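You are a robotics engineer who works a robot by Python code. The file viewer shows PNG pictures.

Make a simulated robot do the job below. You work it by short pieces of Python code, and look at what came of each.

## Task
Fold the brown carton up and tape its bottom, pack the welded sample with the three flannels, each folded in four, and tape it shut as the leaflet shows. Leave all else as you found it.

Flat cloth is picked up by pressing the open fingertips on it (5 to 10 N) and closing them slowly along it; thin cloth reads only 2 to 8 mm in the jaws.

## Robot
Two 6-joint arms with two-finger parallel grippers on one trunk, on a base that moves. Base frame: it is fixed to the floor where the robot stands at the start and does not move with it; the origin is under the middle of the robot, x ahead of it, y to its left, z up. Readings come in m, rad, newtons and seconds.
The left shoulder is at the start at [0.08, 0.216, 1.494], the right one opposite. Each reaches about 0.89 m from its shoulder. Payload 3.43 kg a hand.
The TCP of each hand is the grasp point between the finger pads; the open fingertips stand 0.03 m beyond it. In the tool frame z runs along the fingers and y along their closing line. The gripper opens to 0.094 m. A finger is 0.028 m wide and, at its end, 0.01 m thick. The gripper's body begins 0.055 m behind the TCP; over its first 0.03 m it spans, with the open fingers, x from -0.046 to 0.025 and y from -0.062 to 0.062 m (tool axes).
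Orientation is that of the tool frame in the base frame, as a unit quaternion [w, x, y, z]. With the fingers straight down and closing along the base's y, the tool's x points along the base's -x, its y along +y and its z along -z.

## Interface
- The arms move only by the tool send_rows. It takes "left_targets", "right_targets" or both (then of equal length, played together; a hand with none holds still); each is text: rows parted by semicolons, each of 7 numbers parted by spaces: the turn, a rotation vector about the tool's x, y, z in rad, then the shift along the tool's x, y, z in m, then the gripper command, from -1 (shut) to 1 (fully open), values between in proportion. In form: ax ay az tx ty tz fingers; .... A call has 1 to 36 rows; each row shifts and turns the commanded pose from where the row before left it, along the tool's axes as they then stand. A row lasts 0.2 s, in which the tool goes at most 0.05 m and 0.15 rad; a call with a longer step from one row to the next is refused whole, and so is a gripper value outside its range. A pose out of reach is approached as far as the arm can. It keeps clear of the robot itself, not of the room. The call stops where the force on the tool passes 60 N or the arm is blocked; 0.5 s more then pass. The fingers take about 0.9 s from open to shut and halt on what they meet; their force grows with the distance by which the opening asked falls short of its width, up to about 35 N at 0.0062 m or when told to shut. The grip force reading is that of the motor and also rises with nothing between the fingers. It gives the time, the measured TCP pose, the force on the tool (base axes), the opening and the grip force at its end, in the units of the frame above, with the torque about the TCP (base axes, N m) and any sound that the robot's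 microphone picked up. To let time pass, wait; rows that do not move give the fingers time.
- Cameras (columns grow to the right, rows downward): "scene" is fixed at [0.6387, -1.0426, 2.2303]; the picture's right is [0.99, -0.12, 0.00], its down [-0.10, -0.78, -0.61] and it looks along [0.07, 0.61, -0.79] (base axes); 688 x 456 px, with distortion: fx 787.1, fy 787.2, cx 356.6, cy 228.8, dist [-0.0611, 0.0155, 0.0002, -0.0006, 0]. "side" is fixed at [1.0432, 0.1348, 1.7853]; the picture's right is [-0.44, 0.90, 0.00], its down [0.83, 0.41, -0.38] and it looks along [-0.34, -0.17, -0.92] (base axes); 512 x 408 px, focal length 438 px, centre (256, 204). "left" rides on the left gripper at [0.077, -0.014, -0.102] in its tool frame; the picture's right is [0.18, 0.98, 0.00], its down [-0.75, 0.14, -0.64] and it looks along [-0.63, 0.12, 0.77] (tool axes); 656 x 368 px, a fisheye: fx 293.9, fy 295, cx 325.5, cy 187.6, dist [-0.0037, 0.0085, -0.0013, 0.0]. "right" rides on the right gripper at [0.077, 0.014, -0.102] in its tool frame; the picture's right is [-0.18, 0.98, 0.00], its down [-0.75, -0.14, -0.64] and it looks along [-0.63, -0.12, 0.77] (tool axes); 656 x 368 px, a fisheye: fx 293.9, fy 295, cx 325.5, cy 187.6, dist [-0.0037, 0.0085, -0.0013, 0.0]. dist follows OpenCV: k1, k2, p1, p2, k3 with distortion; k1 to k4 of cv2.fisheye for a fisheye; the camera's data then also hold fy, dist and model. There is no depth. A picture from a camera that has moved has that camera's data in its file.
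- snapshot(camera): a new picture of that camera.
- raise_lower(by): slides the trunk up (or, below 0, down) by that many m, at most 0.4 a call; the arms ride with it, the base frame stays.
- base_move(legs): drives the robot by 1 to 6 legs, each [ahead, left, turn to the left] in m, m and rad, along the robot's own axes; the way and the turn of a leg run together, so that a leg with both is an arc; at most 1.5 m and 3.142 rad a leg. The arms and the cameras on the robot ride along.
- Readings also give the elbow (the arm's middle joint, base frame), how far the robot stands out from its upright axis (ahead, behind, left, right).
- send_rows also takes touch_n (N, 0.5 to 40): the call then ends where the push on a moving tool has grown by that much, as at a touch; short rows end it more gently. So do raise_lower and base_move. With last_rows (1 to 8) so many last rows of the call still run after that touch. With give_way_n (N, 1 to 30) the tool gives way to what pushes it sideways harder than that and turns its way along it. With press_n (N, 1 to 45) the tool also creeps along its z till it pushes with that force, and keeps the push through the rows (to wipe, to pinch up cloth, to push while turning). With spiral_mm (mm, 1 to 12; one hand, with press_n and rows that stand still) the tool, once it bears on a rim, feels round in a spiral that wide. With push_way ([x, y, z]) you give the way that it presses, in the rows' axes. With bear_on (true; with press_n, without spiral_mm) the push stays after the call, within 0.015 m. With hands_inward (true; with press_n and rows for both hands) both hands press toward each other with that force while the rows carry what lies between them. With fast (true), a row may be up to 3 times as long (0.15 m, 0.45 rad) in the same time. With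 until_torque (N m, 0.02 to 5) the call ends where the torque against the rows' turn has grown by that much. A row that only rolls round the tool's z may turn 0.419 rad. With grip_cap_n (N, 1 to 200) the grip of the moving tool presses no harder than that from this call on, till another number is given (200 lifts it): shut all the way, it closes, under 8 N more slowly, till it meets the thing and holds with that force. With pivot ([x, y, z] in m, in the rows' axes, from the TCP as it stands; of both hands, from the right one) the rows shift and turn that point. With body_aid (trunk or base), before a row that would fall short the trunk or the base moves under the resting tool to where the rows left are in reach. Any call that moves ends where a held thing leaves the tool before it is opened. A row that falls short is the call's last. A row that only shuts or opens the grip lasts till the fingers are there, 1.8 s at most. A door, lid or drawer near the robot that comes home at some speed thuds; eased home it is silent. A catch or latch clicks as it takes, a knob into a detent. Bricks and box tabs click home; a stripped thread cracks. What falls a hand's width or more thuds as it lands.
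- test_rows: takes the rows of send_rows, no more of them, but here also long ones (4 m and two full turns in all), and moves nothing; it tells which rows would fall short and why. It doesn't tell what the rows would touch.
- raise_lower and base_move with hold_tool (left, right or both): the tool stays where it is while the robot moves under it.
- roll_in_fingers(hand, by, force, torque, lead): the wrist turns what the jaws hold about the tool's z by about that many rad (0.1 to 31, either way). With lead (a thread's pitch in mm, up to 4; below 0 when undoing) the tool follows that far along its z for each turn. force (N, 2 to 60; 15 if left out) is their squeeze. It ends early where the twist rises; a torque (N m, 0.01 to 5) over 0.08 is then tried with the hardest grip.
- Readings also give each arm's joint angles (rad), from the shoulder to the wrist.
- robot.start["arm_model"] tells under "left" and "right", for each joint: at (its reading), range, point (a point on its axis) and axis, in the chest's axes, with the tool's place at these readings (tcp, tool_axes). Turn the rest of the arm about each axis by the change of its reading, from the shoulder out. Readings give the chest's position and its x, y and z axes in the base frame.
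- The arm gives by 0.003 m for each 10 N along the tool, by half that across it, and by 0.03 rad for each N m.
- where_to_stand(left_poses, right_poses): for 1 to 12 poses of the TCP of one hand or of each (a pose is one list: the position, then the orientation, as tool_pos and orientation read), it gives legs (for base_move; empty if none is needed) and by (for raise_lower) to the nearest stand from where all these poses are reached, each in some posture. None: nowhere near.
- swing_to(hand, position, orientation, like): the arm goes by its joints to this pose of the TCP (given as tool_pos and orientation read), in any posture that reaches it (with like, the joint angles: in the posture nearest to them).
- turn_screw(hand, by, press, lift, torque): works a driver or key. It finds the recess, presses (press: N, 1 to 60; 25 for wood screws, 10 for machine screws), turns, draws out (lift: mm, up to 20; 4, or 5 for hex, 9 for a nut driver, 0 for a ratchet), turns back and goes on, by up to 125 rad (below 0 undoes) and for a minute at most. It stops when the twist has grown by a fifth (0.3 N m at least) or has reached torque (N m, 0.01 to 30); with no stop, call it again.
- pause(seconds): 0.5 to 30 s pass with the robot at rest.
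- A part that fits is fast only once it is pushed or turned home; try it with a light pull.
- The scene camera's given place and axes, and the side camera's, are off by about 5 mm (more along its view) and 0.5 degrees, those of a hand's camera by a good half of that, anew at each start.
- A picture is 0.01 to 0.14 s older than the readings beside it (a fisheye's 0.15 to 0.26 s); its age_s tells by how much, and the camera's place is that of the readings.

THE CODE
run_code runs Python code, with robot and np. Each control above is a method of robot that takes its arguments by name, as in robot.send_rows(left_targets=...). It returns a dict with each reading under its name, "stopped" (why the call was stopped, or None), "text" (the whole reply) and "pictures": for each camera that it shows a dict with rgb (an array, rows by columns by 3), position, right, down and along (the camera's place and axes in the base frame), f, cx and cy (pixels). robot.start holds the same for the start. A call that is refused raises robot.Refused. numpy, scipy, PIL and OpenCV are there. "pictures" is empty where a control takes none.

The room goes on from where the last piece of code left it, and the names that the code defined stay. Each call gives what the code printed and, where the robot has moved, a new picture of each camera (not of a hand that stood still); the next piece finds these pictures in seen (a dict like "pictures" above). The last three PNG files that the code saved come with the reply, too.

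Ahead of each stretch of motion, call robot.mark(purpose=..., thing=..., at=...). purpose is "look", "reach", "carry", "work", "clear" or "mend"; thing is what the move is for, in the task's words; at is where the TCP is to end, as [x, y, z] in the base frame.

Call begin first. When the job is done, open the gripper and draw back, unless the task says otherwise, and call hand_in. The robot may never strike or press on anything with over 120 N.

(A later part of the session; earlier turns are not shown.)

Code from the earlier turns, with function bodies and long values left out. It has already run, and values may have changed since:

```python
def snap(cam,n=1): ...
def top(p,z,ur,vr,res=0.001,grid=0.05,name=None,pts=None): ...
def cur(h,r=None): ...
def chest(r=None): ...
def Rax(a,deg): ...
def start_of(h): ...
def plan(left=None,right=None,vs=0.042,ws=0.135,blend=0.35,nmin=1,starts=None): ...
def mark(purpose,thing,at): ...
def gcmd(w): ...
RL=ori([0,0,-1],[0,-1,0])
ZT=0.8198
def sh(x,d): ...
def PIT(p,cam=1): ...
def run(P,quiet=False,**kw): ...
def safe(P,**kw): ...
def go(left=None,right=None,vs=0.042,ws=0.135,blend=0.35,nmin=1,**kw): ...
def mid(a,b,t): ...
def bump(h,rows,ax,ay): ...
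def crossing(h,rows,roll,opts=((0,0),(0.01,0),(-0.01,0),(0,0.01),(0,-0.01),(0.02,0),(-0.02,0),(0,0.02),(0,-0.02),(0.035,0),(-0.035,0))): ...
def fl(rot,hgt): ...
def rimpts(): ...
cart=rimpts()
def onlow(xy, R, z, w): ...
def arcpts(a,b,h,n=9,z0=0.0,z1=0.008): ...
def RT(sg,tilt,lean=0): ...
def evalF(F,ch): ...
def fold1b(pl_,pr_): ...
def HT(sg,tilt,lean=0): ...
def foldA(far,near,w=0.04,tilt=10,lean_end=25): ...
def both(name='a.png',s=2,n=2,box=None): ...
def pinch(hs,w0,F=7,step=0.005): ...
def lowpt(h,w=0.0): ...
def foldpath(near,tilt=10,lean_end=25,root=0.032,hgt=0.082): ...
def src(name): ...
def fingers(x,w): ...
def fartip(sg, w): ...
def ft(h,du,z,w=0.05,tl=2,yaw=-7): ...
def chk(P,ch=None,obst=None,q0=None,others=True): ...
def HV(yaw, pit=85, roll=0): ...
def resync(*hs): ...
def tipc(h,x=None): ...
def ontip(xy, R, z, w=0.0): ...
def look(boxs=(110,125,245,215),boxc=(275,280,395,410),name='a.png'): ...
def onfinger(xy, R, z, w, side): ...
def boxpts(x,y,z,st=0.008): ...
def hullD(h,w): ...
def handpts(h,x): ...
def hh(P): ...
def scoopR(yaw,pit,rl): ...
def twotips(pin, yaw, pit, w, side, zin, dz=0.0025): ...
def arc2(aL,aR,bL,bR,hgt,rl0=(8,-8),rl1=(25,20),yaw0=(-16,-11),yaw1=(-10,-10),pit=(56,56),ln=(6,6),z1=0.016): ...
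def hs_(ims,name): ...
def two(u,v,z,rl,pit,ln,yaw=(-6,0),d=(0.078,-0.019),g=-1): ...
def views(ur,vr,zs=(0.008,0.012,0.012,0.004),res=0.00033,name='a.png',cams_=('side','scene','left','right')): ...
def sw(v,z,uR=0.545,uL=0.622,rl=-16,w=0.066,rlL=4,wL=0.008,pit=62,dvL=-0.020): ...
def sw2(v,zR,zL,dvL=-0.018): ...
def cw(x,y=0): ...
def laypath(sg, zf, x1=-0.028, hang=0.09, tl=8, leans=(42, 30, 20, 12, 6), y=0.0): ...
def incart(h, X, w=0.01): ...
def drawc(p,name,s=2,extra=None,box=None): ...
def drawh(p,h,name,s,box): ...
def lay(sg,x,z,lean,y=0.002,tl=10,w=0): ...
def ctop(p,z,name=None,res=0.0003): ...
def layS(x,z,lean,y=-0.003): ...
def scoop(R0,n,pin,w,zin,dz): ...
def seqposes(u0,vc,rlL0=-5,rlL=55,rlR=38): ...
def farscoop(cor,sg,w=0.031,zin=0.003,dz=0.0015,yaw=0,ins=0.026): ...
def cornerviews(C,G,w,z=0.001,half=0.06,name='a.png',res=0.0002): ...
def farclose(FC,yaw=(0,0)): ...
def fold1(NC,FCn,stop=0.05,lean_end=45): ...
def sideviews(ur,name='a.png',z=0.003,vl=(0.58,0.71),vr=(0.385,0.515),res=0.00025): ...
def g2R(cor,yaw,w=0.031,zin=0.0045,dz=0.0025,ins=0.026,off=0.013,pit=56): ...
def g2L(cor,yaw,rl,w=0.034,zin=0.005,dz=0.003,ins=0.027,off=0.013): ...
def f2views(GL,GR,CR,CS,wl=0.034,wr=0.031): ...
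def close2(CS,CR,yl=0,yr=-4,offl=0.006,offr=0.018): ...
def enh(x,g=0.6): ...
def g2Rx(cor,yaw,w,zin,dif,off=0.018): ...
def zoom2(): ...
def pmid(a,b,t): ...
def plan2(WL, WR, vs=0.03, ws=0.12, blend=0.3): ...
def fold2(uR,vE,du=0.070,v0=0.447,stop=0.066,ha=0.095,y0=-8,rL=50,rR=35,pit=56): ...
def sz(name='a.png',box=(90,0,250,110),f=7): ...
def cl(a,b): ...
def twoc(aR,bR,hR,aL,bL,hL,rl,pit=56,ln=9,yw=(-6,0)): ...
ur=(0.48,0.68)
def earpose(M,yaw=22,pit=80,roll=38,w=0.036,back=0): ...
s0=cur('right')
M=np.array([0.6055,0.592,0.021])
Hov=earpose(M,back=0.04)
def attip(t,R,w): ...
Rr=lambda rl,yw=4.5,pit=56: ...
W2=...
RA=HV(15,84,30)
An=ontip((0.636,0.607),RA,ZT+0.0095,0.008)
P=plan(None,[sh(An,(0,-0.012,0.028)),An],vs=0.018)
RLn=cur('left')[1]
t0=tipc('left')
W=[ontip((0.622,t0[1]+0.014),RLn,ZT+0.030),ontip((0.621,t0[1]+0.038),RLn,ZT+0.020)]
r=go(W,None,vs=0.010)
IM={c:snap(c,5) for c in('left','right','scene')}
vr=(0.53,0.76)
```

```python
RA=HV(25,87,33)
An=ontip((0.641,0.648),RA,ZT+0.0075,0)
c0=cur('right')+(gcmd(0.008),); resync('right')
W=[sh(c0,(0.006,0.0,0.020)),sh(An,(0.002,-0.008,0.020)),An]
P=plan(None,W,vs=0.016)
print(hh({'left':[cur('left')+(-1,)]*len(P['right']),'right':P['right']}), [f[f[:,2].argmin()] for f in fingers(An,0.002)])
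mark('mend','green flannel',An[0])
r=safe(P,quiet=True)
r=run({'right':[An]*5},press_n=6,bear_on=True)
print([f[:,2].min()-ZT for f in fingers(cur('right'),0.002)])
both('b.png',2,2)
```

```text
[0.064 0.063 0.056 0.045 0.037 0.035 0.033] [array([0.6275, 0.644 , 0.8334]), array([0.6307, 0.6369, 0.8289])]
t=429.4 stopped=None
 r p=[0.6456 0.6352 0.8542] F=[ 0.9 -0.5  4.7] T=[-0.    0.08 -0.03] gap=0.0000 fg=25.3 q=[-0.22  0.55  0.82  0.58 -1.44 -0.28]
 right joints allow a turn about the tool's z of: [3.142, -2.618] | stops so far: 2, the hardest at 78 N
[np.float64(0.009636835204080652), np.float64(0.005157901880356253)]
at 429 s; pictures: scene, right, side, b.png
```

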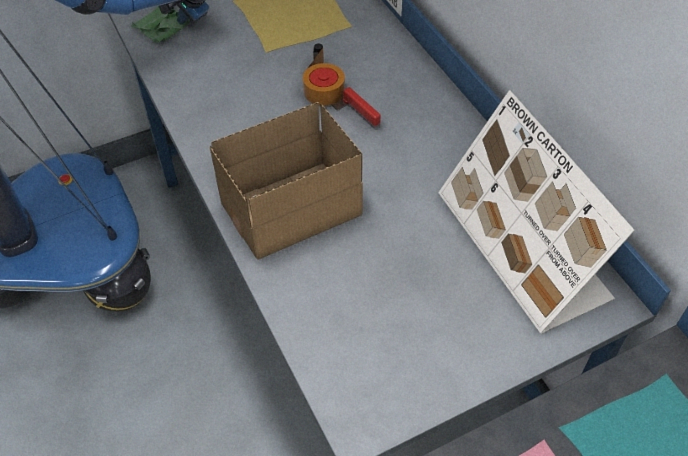

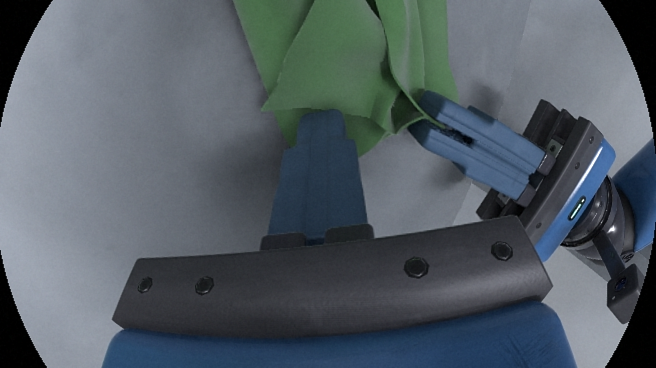

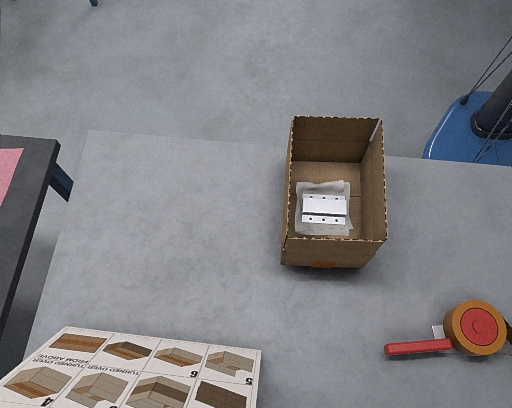

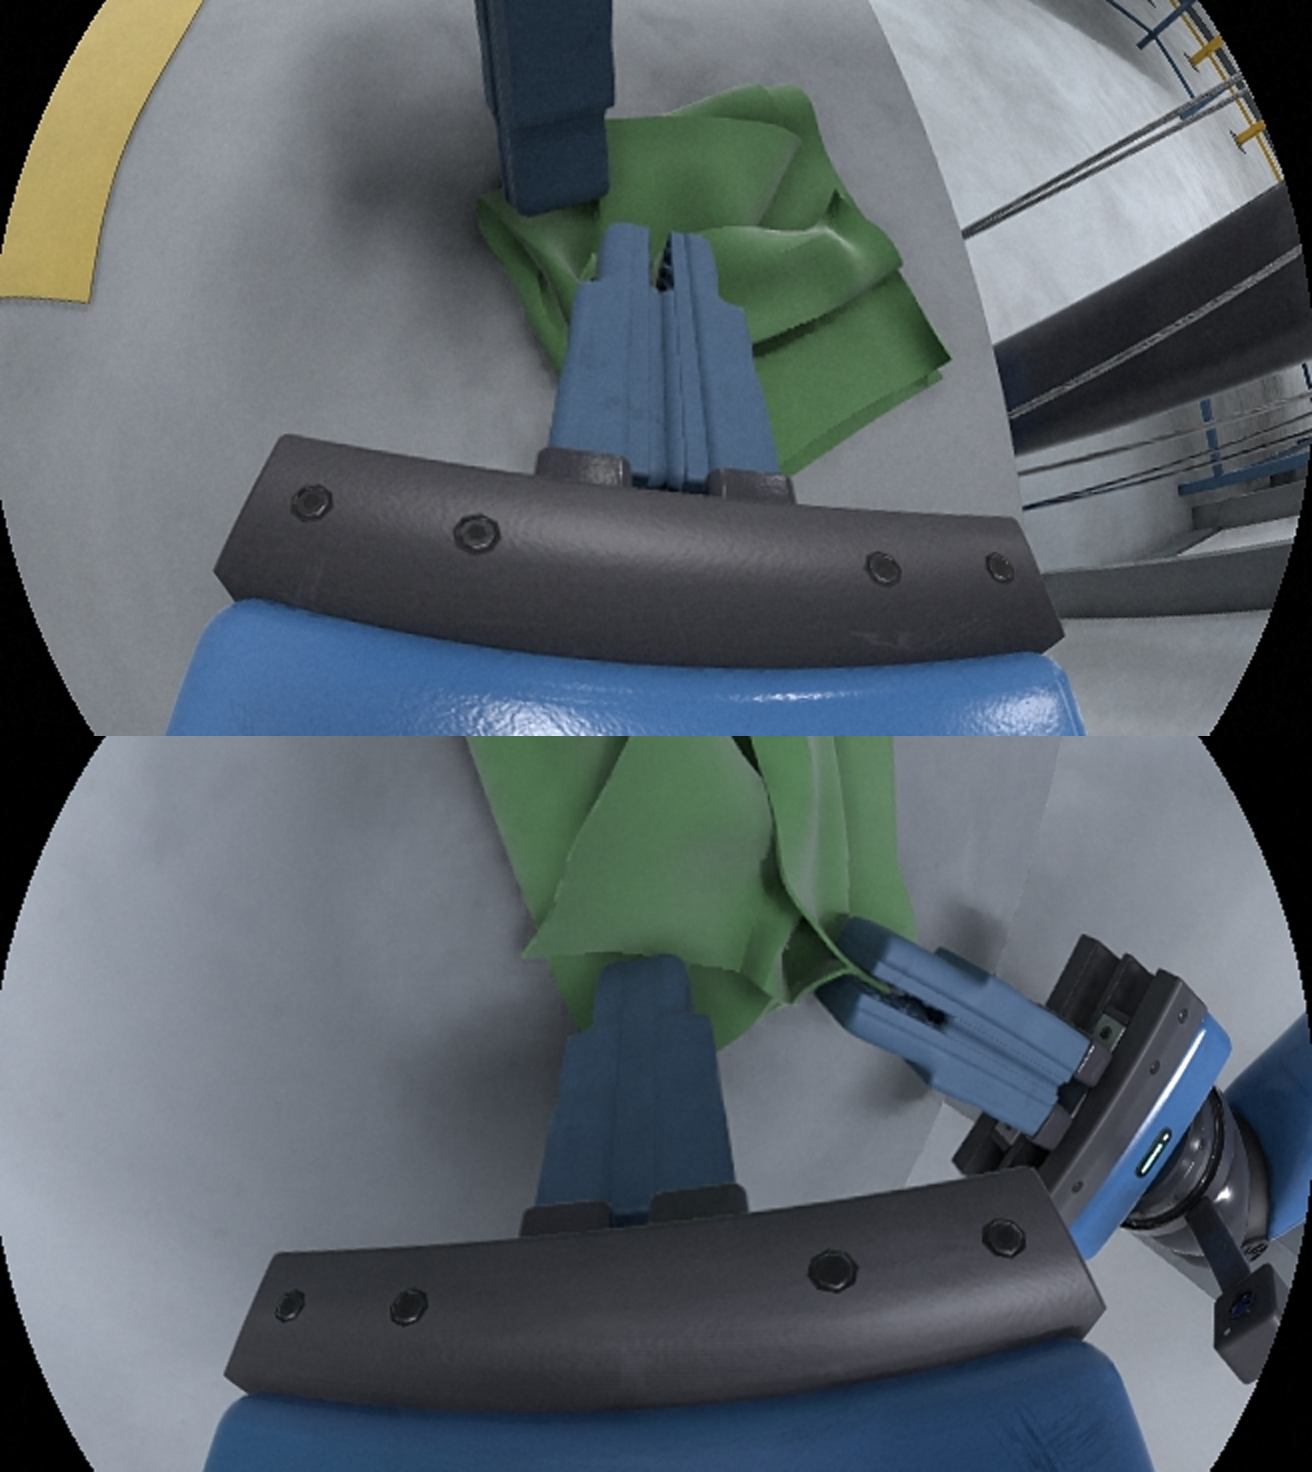

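```python
t0=tipc('left'); R2=Rax('z',14)@RLn
W=[ontip((t0[0]-0.008,t0[1]+0.020),R2,ZT+0.016)]
P=plan(W,None,vs=0.007); chk(P,chest(),cart)
r=safe(P)
print(r['right_wrist_force'])
IM={c:snap(c,5) for c in('left','right','scene')}
vr=(0.55,0.78)
hs_([top(IM['left'],ZT+0.008,ur,vr,0.00035,0.01),top(IM['right'],ZT+0.008,ur,vr,0.00035,0.01)],'a.png')
both('b.png',2,2)
```

```text
left mar [1.72 1.48 0.63 1.86 0.39 1.63]  min|q6| 1.56 maxdq 0.11 Dmax 0.667 end [ 0.15  0.33  0.98  1.01 -1.56  1.37] | carton 0.705@0 mast 0.087 lowest 0.0163
arms 0.035@0 of 5 (end 0.050)
t=430.7 stopped=None
 l p=[0.6115 0.7352 0.8647] F=[-0.3 -1.   0.1] T=[0.01 0.19 0.23] gap=0.0034 fg=4.6 q=[ 0.15  0.33  0.98  1.01 -1.56  1.38] dev=[-0.5  0.4  0.8] 0.004
 left joints allow a turn about the tool's z of: [4.363, -1.571] | stops so far: 2, the hardest at 78 N
[0.9, -0.4, 6.7]
at 431 s; pictures: scene, left, side, a.png, b.png
```

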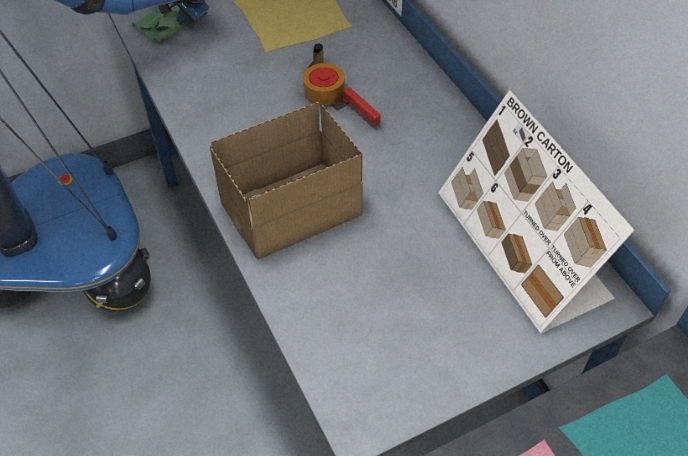

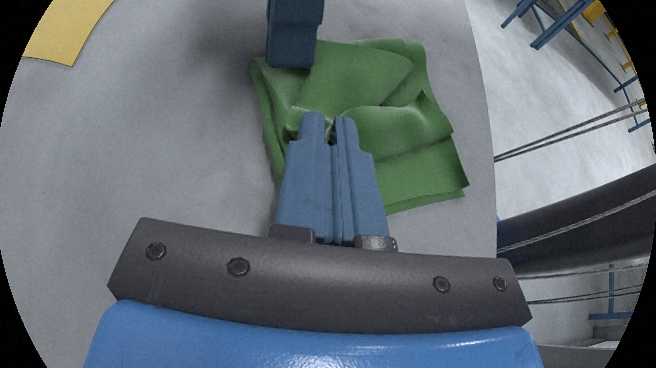

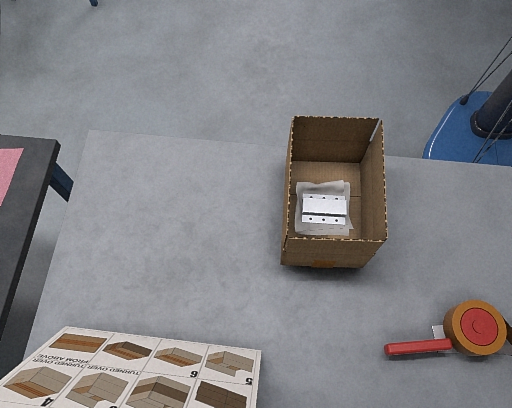

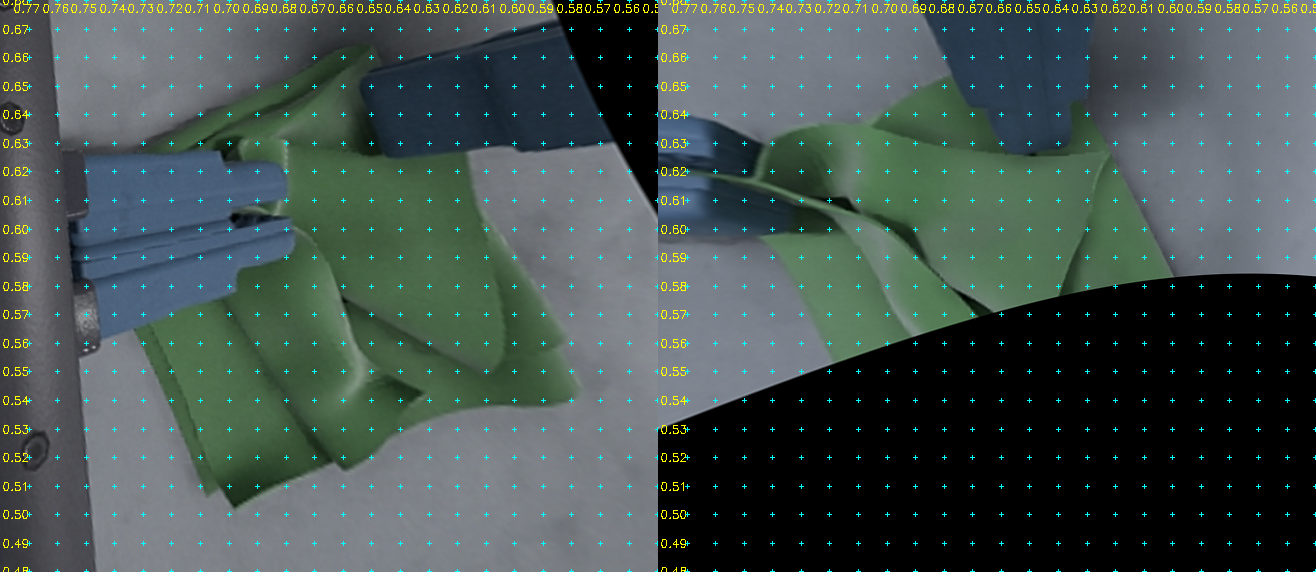

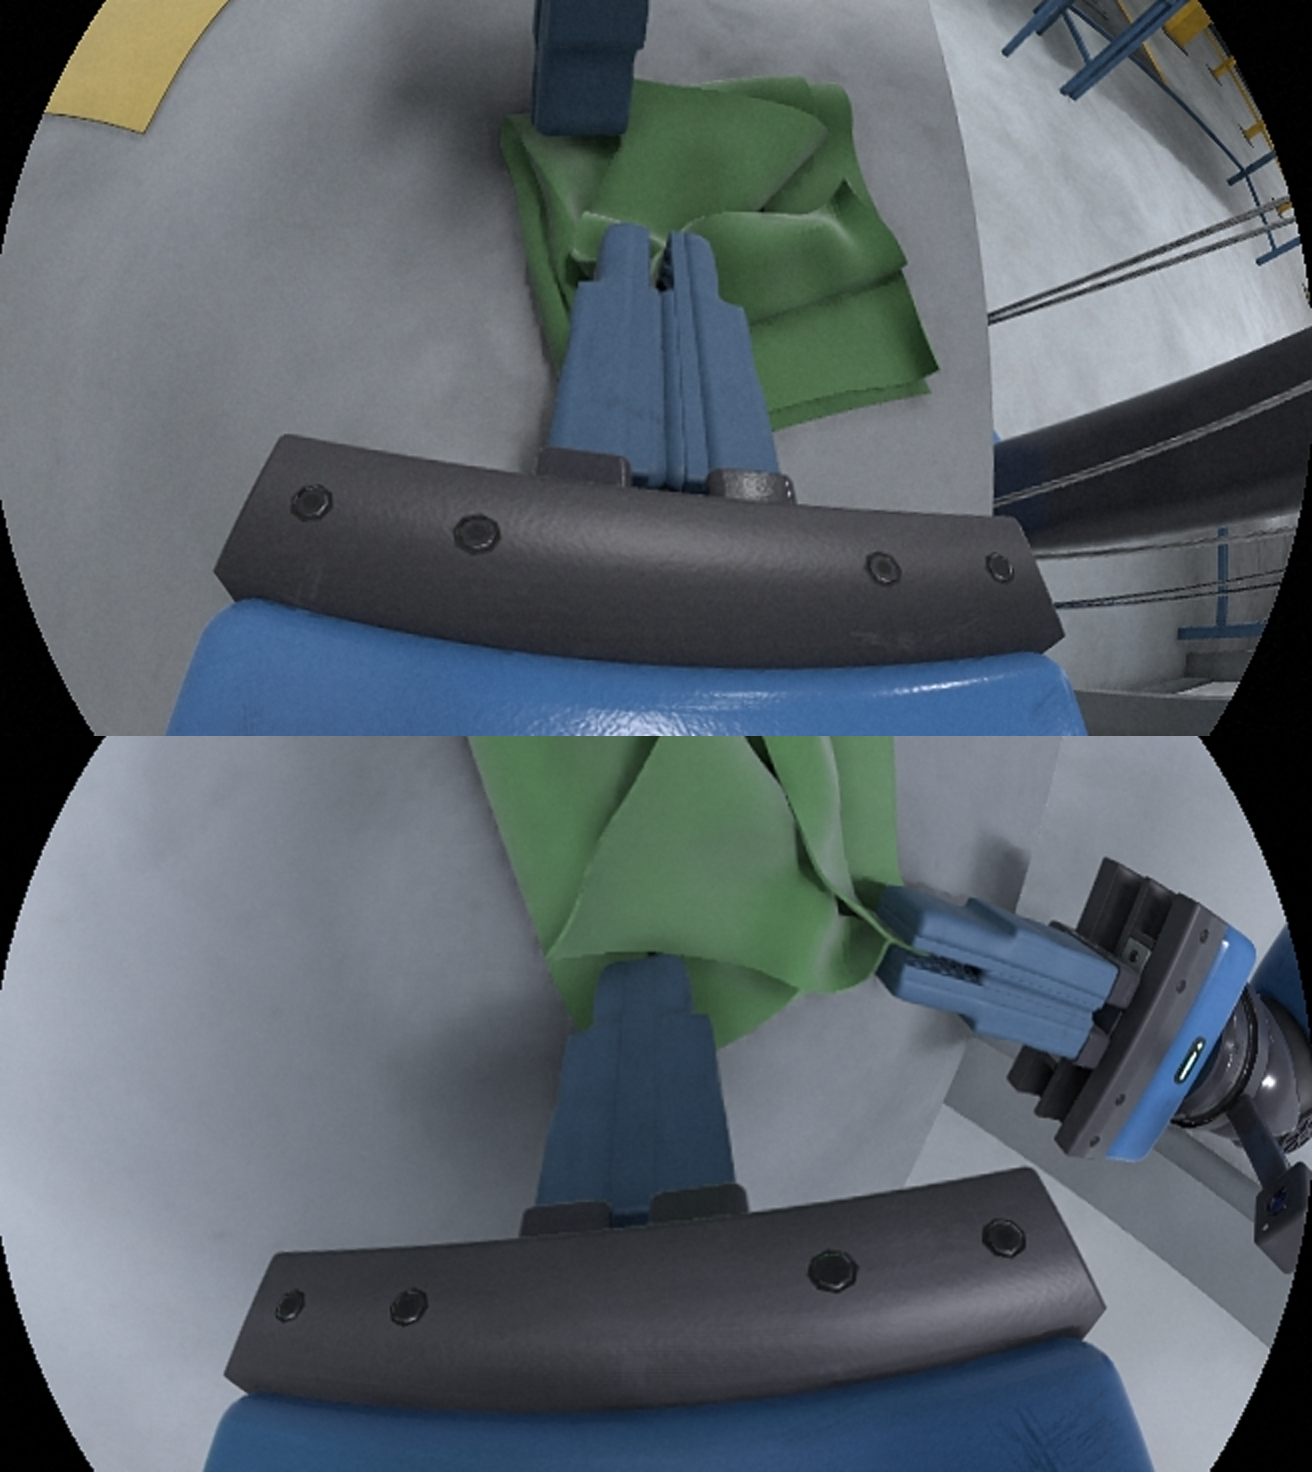

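```python
t0=tipc('left')
W=[ontip((t0[0]-0.008,t0[1]+0.018),R2,ZT+0.014)]
r=go(W,None,vs=0.006)
print(r['right_wrist_force'])
IM={c:snap(c,5) for c in('left','right','scene')}
hs_([top(IM['left'],ZT+0.008,ur,vr,0.00035,0.01),top(IM['right'],ZT+0.008,ur,vr,0.00035,0.01)],'a.png')
both('b.png',2,2)
```

```text
t=432.2 stopped=None
 l p=[0.6031 0.7532 0.8621] F=[ 0.6 -2.9  0.2] T=[-0.11 -0.02  0.19] gap=0.0034 fg=4.7 q=[ 0.19  0.31  1.    1.   -1.6   1.35] dev=[-0.4 -0.1  0.2] 0.003
 left joints allow a turn about the tool's z of: [4.363, -1.571] | stops so far: 2, the hardest at 78 N
[-0.8, 1.5, 6.6]
at 432 s; pictures: scene, left, side, a.png, b.png
```

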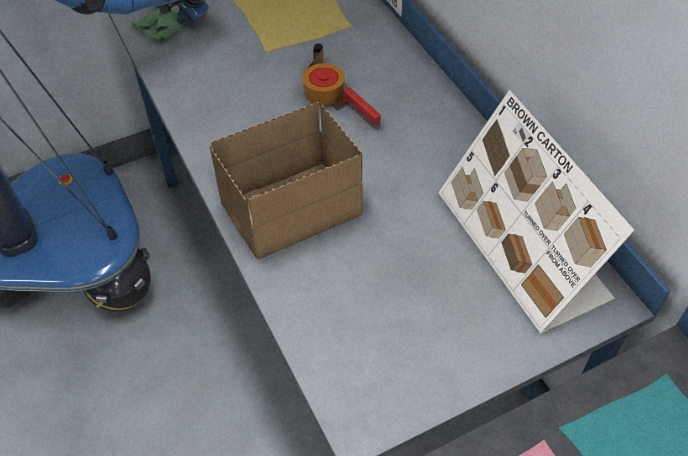

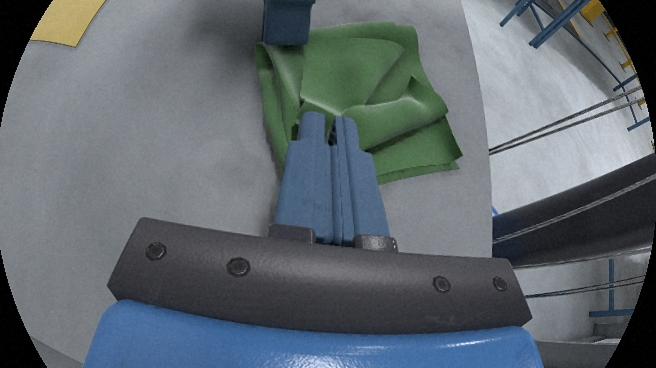

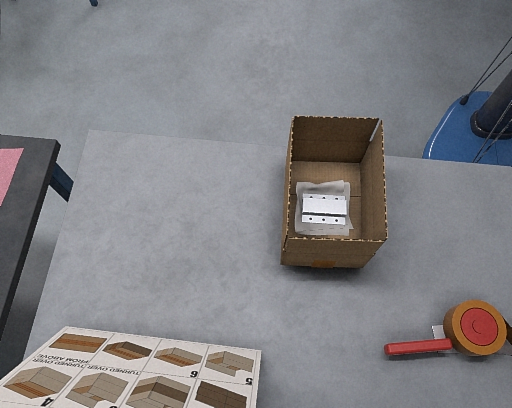

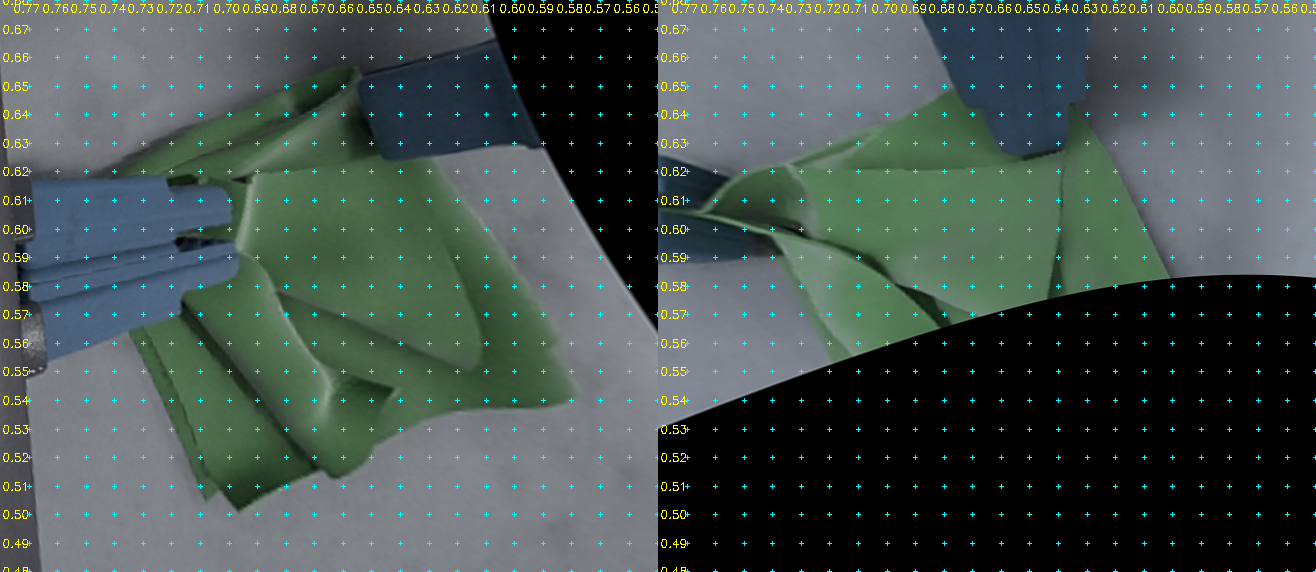

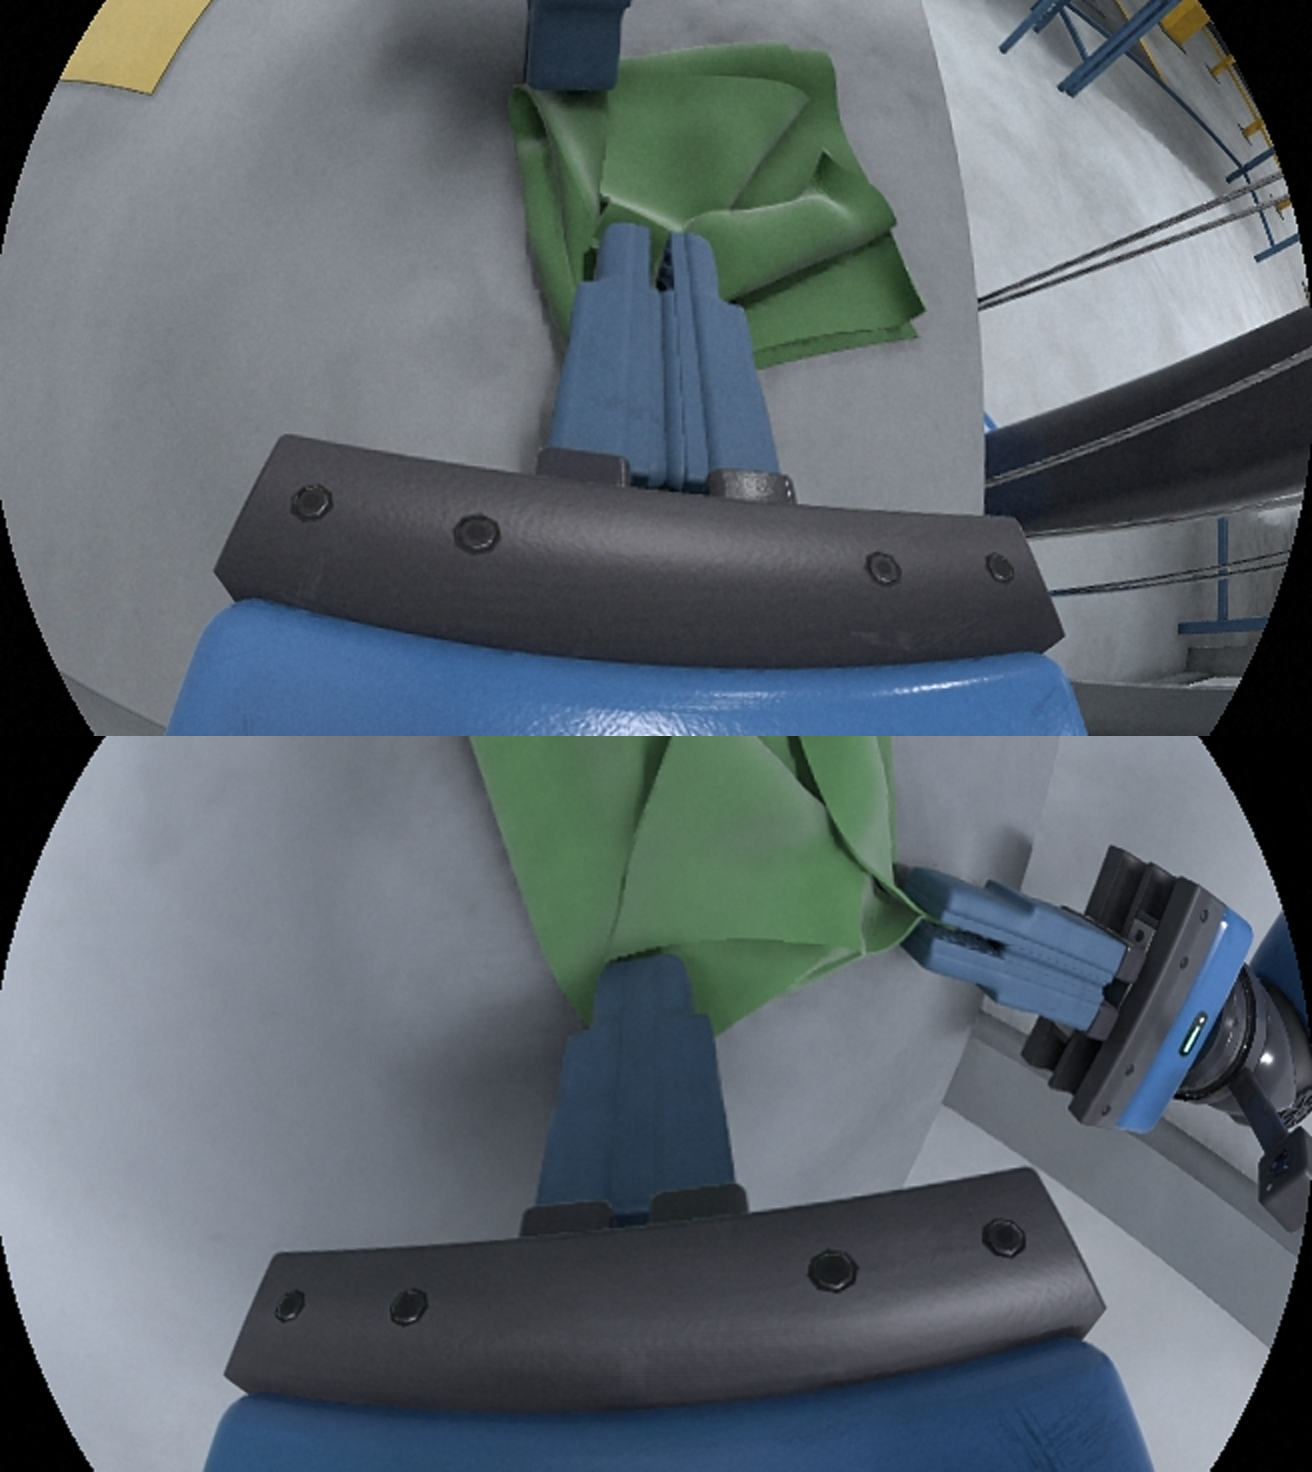

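```python
t0=tipc('left'); c0=cur('left')
W=[(c0[0]+[0,-0.001,0],c0[1],gcmd(0.018))]*3
d=np.array([-0.42,0.9,0])
W2=[(c0[0]+d*0.022+[0,0,0.006],c0[1],gcmd(0.018)),(c0[0]+d*0.036+[0,0,0.026],mid(c0[1],Rax('z',20)@Rax('u',-42)@RL,0.6),gcmd(0.018))]
P={'left':W+plan(W2,None,vs=0.016,starts={'left':W[-1]})['left']}
mark('clear','green flannel',P['left'][-1][0])
r=safe(P)
IM={c:snap(c,5) for c in('left','right','scene')}
hs_([top(IM['left'],ZT+0.008,ur,vr,0.00035,0.01),top(IM['right'],ZT+0.008,ur,vr,0.00035,0.01)],'a.png')
both('b.png',2,2); sz('c.png')
```

```text
t=434.4 stopped=None
 l p=[0.5873 0.7855 0.8885] F=[-1.1  0.4  1.6] T=[0.13 0.12 0.27] gap=0.0182 fg=0.0 q=[ 0.23  0.14  1.42  0.85 -1.6   1.59] dev=[-0.7 -0.1  0.4] 0.001
 left joints allow a turn about the tool's z of: [4.538, -1.396] | stops so far: 2, the hardest at 78 N
at 434 s; pictures: scene, left, side, a.png, b.png, c.png
```

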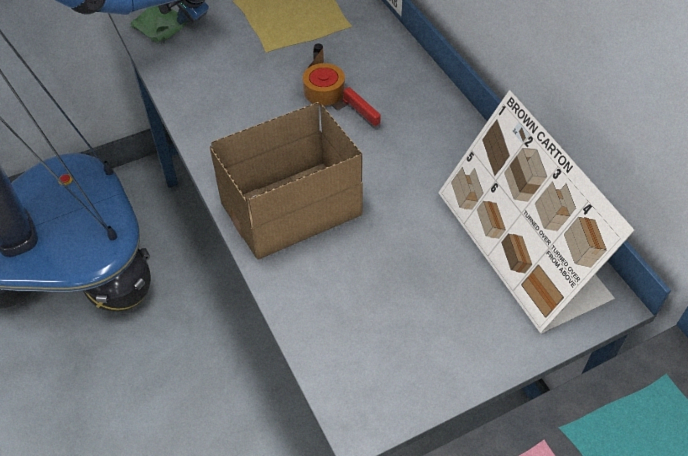

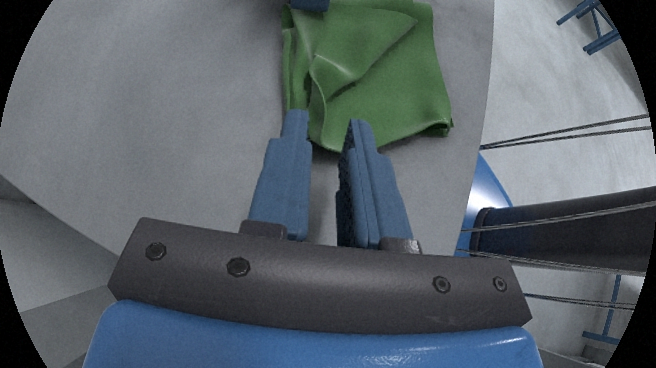

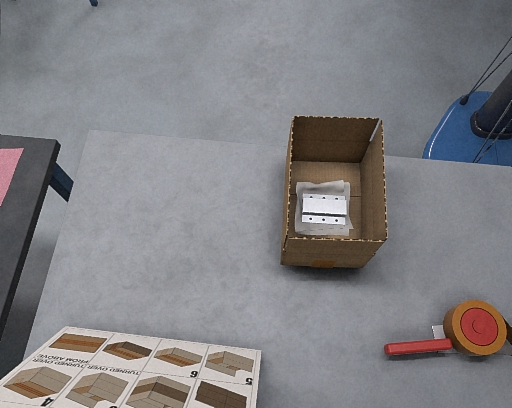

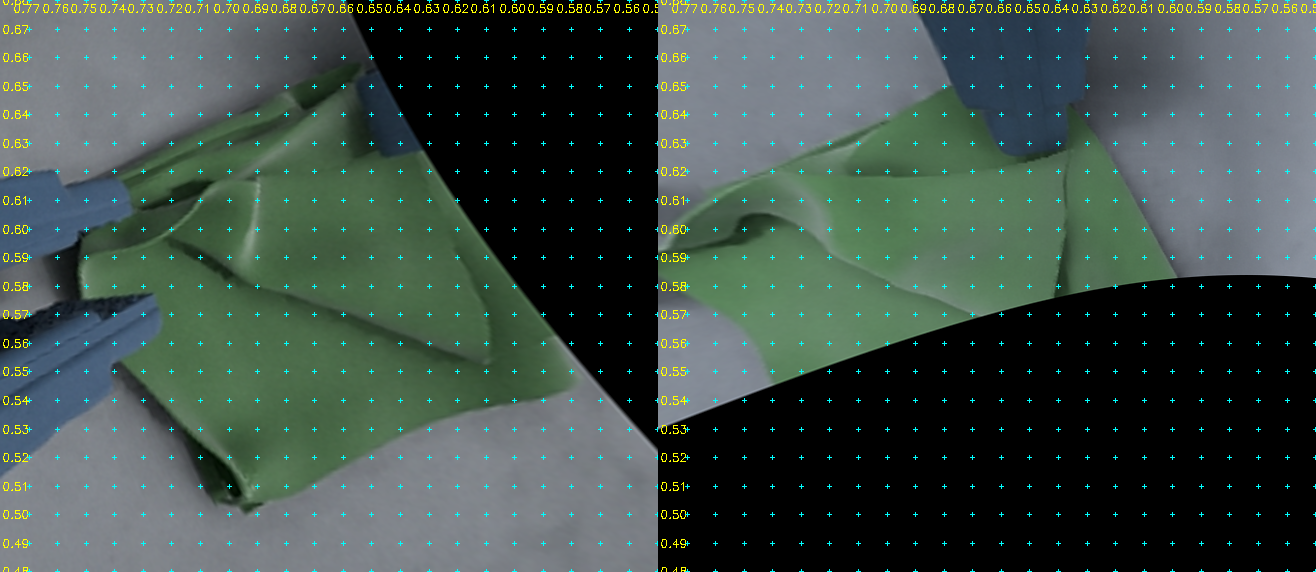

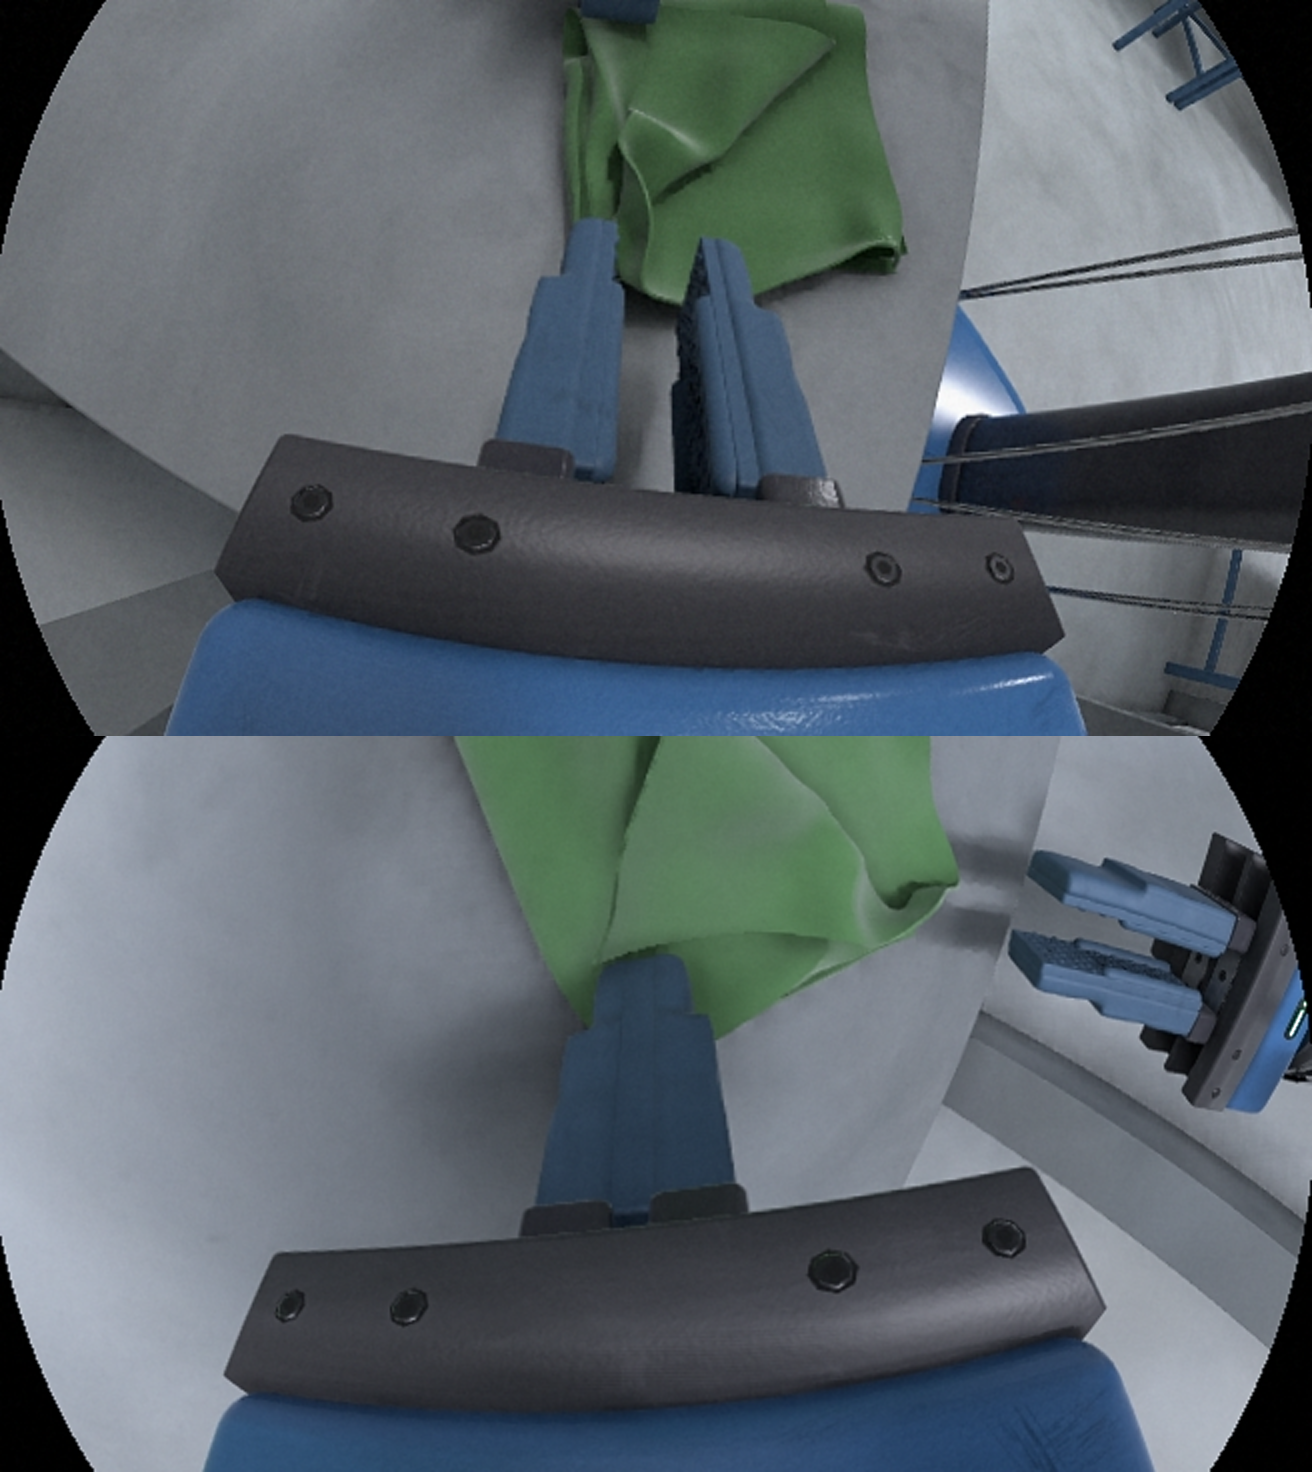

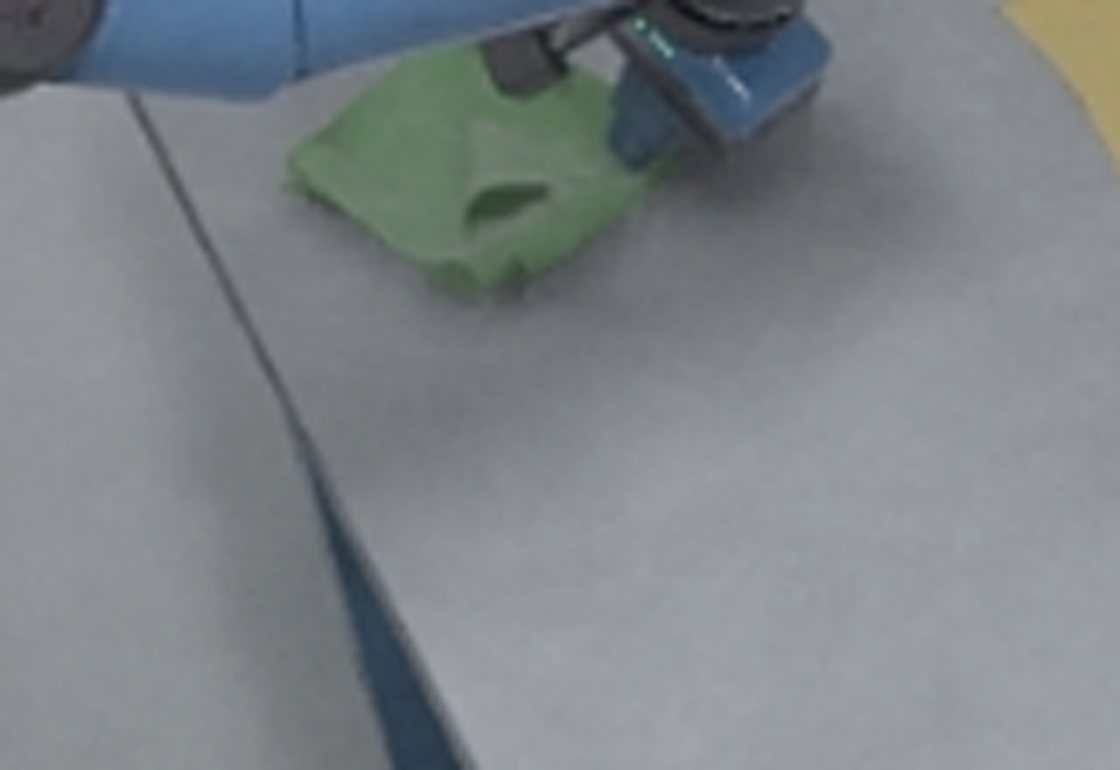

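```python
M=np.array([0.604,0.647,0.020])
for yw,pt,rl in((50,70,30),):
    G=earpose(M,yw,pt,rl); Hov=earpose(M,yw,pt,rl,back=0.03)
    resync('right'); c0=start_of('right')
    P=plan(None,[(c0[0]+[0.006,-0.006,0.022],c0[1],gcmd(0.012)),Hov],vs=0.02)
    chk({'right':P['right']+[G]},chest(),cart)
mark('mend','green flannel',G[0])
r=safe(P)
IM={c:snap(c,5) for c in('left','right','scene')}
hs_([top(IM['left'],ZT+0.008,ur,vr,0.00035,0.01),top(IM['right'],ZT+0.008,ur,vr,0.00035,0.01)],'a.png')
both('b.png',2,2); sz('c.png')
```

```text
right mar [1.65 1.5  0.81 2.24 0.41 2.41]  min|q6| 1.47 maxdq 0.12 Dmax 0.651 end [-0.21  0.36  1.13  0.62 -1.51 -0.59] | carton 0.441@4 mast 0.087 lowest 0.0043
arms 0.080@5 of 6 (end 0.080)
t=435.9 stopped=None
 r p=[0.612  0.6136 0.8863] F=[0.2 1.  0. ] T=[-0.01  0.12  0.08] gap=0.0360 fg=0.1 q=[-0.18  0.35  1.22  0.62 -1.6  -0.57] dev=[-0.4  0.4 -2.3] 0.005
 right joints allow a turn about the tool's z of: [3.491, -2.443] | stops so far: 2, the hardest at 78 N
at 436 s; pictures: scene, right, side, a.png, b.png, c.png
```

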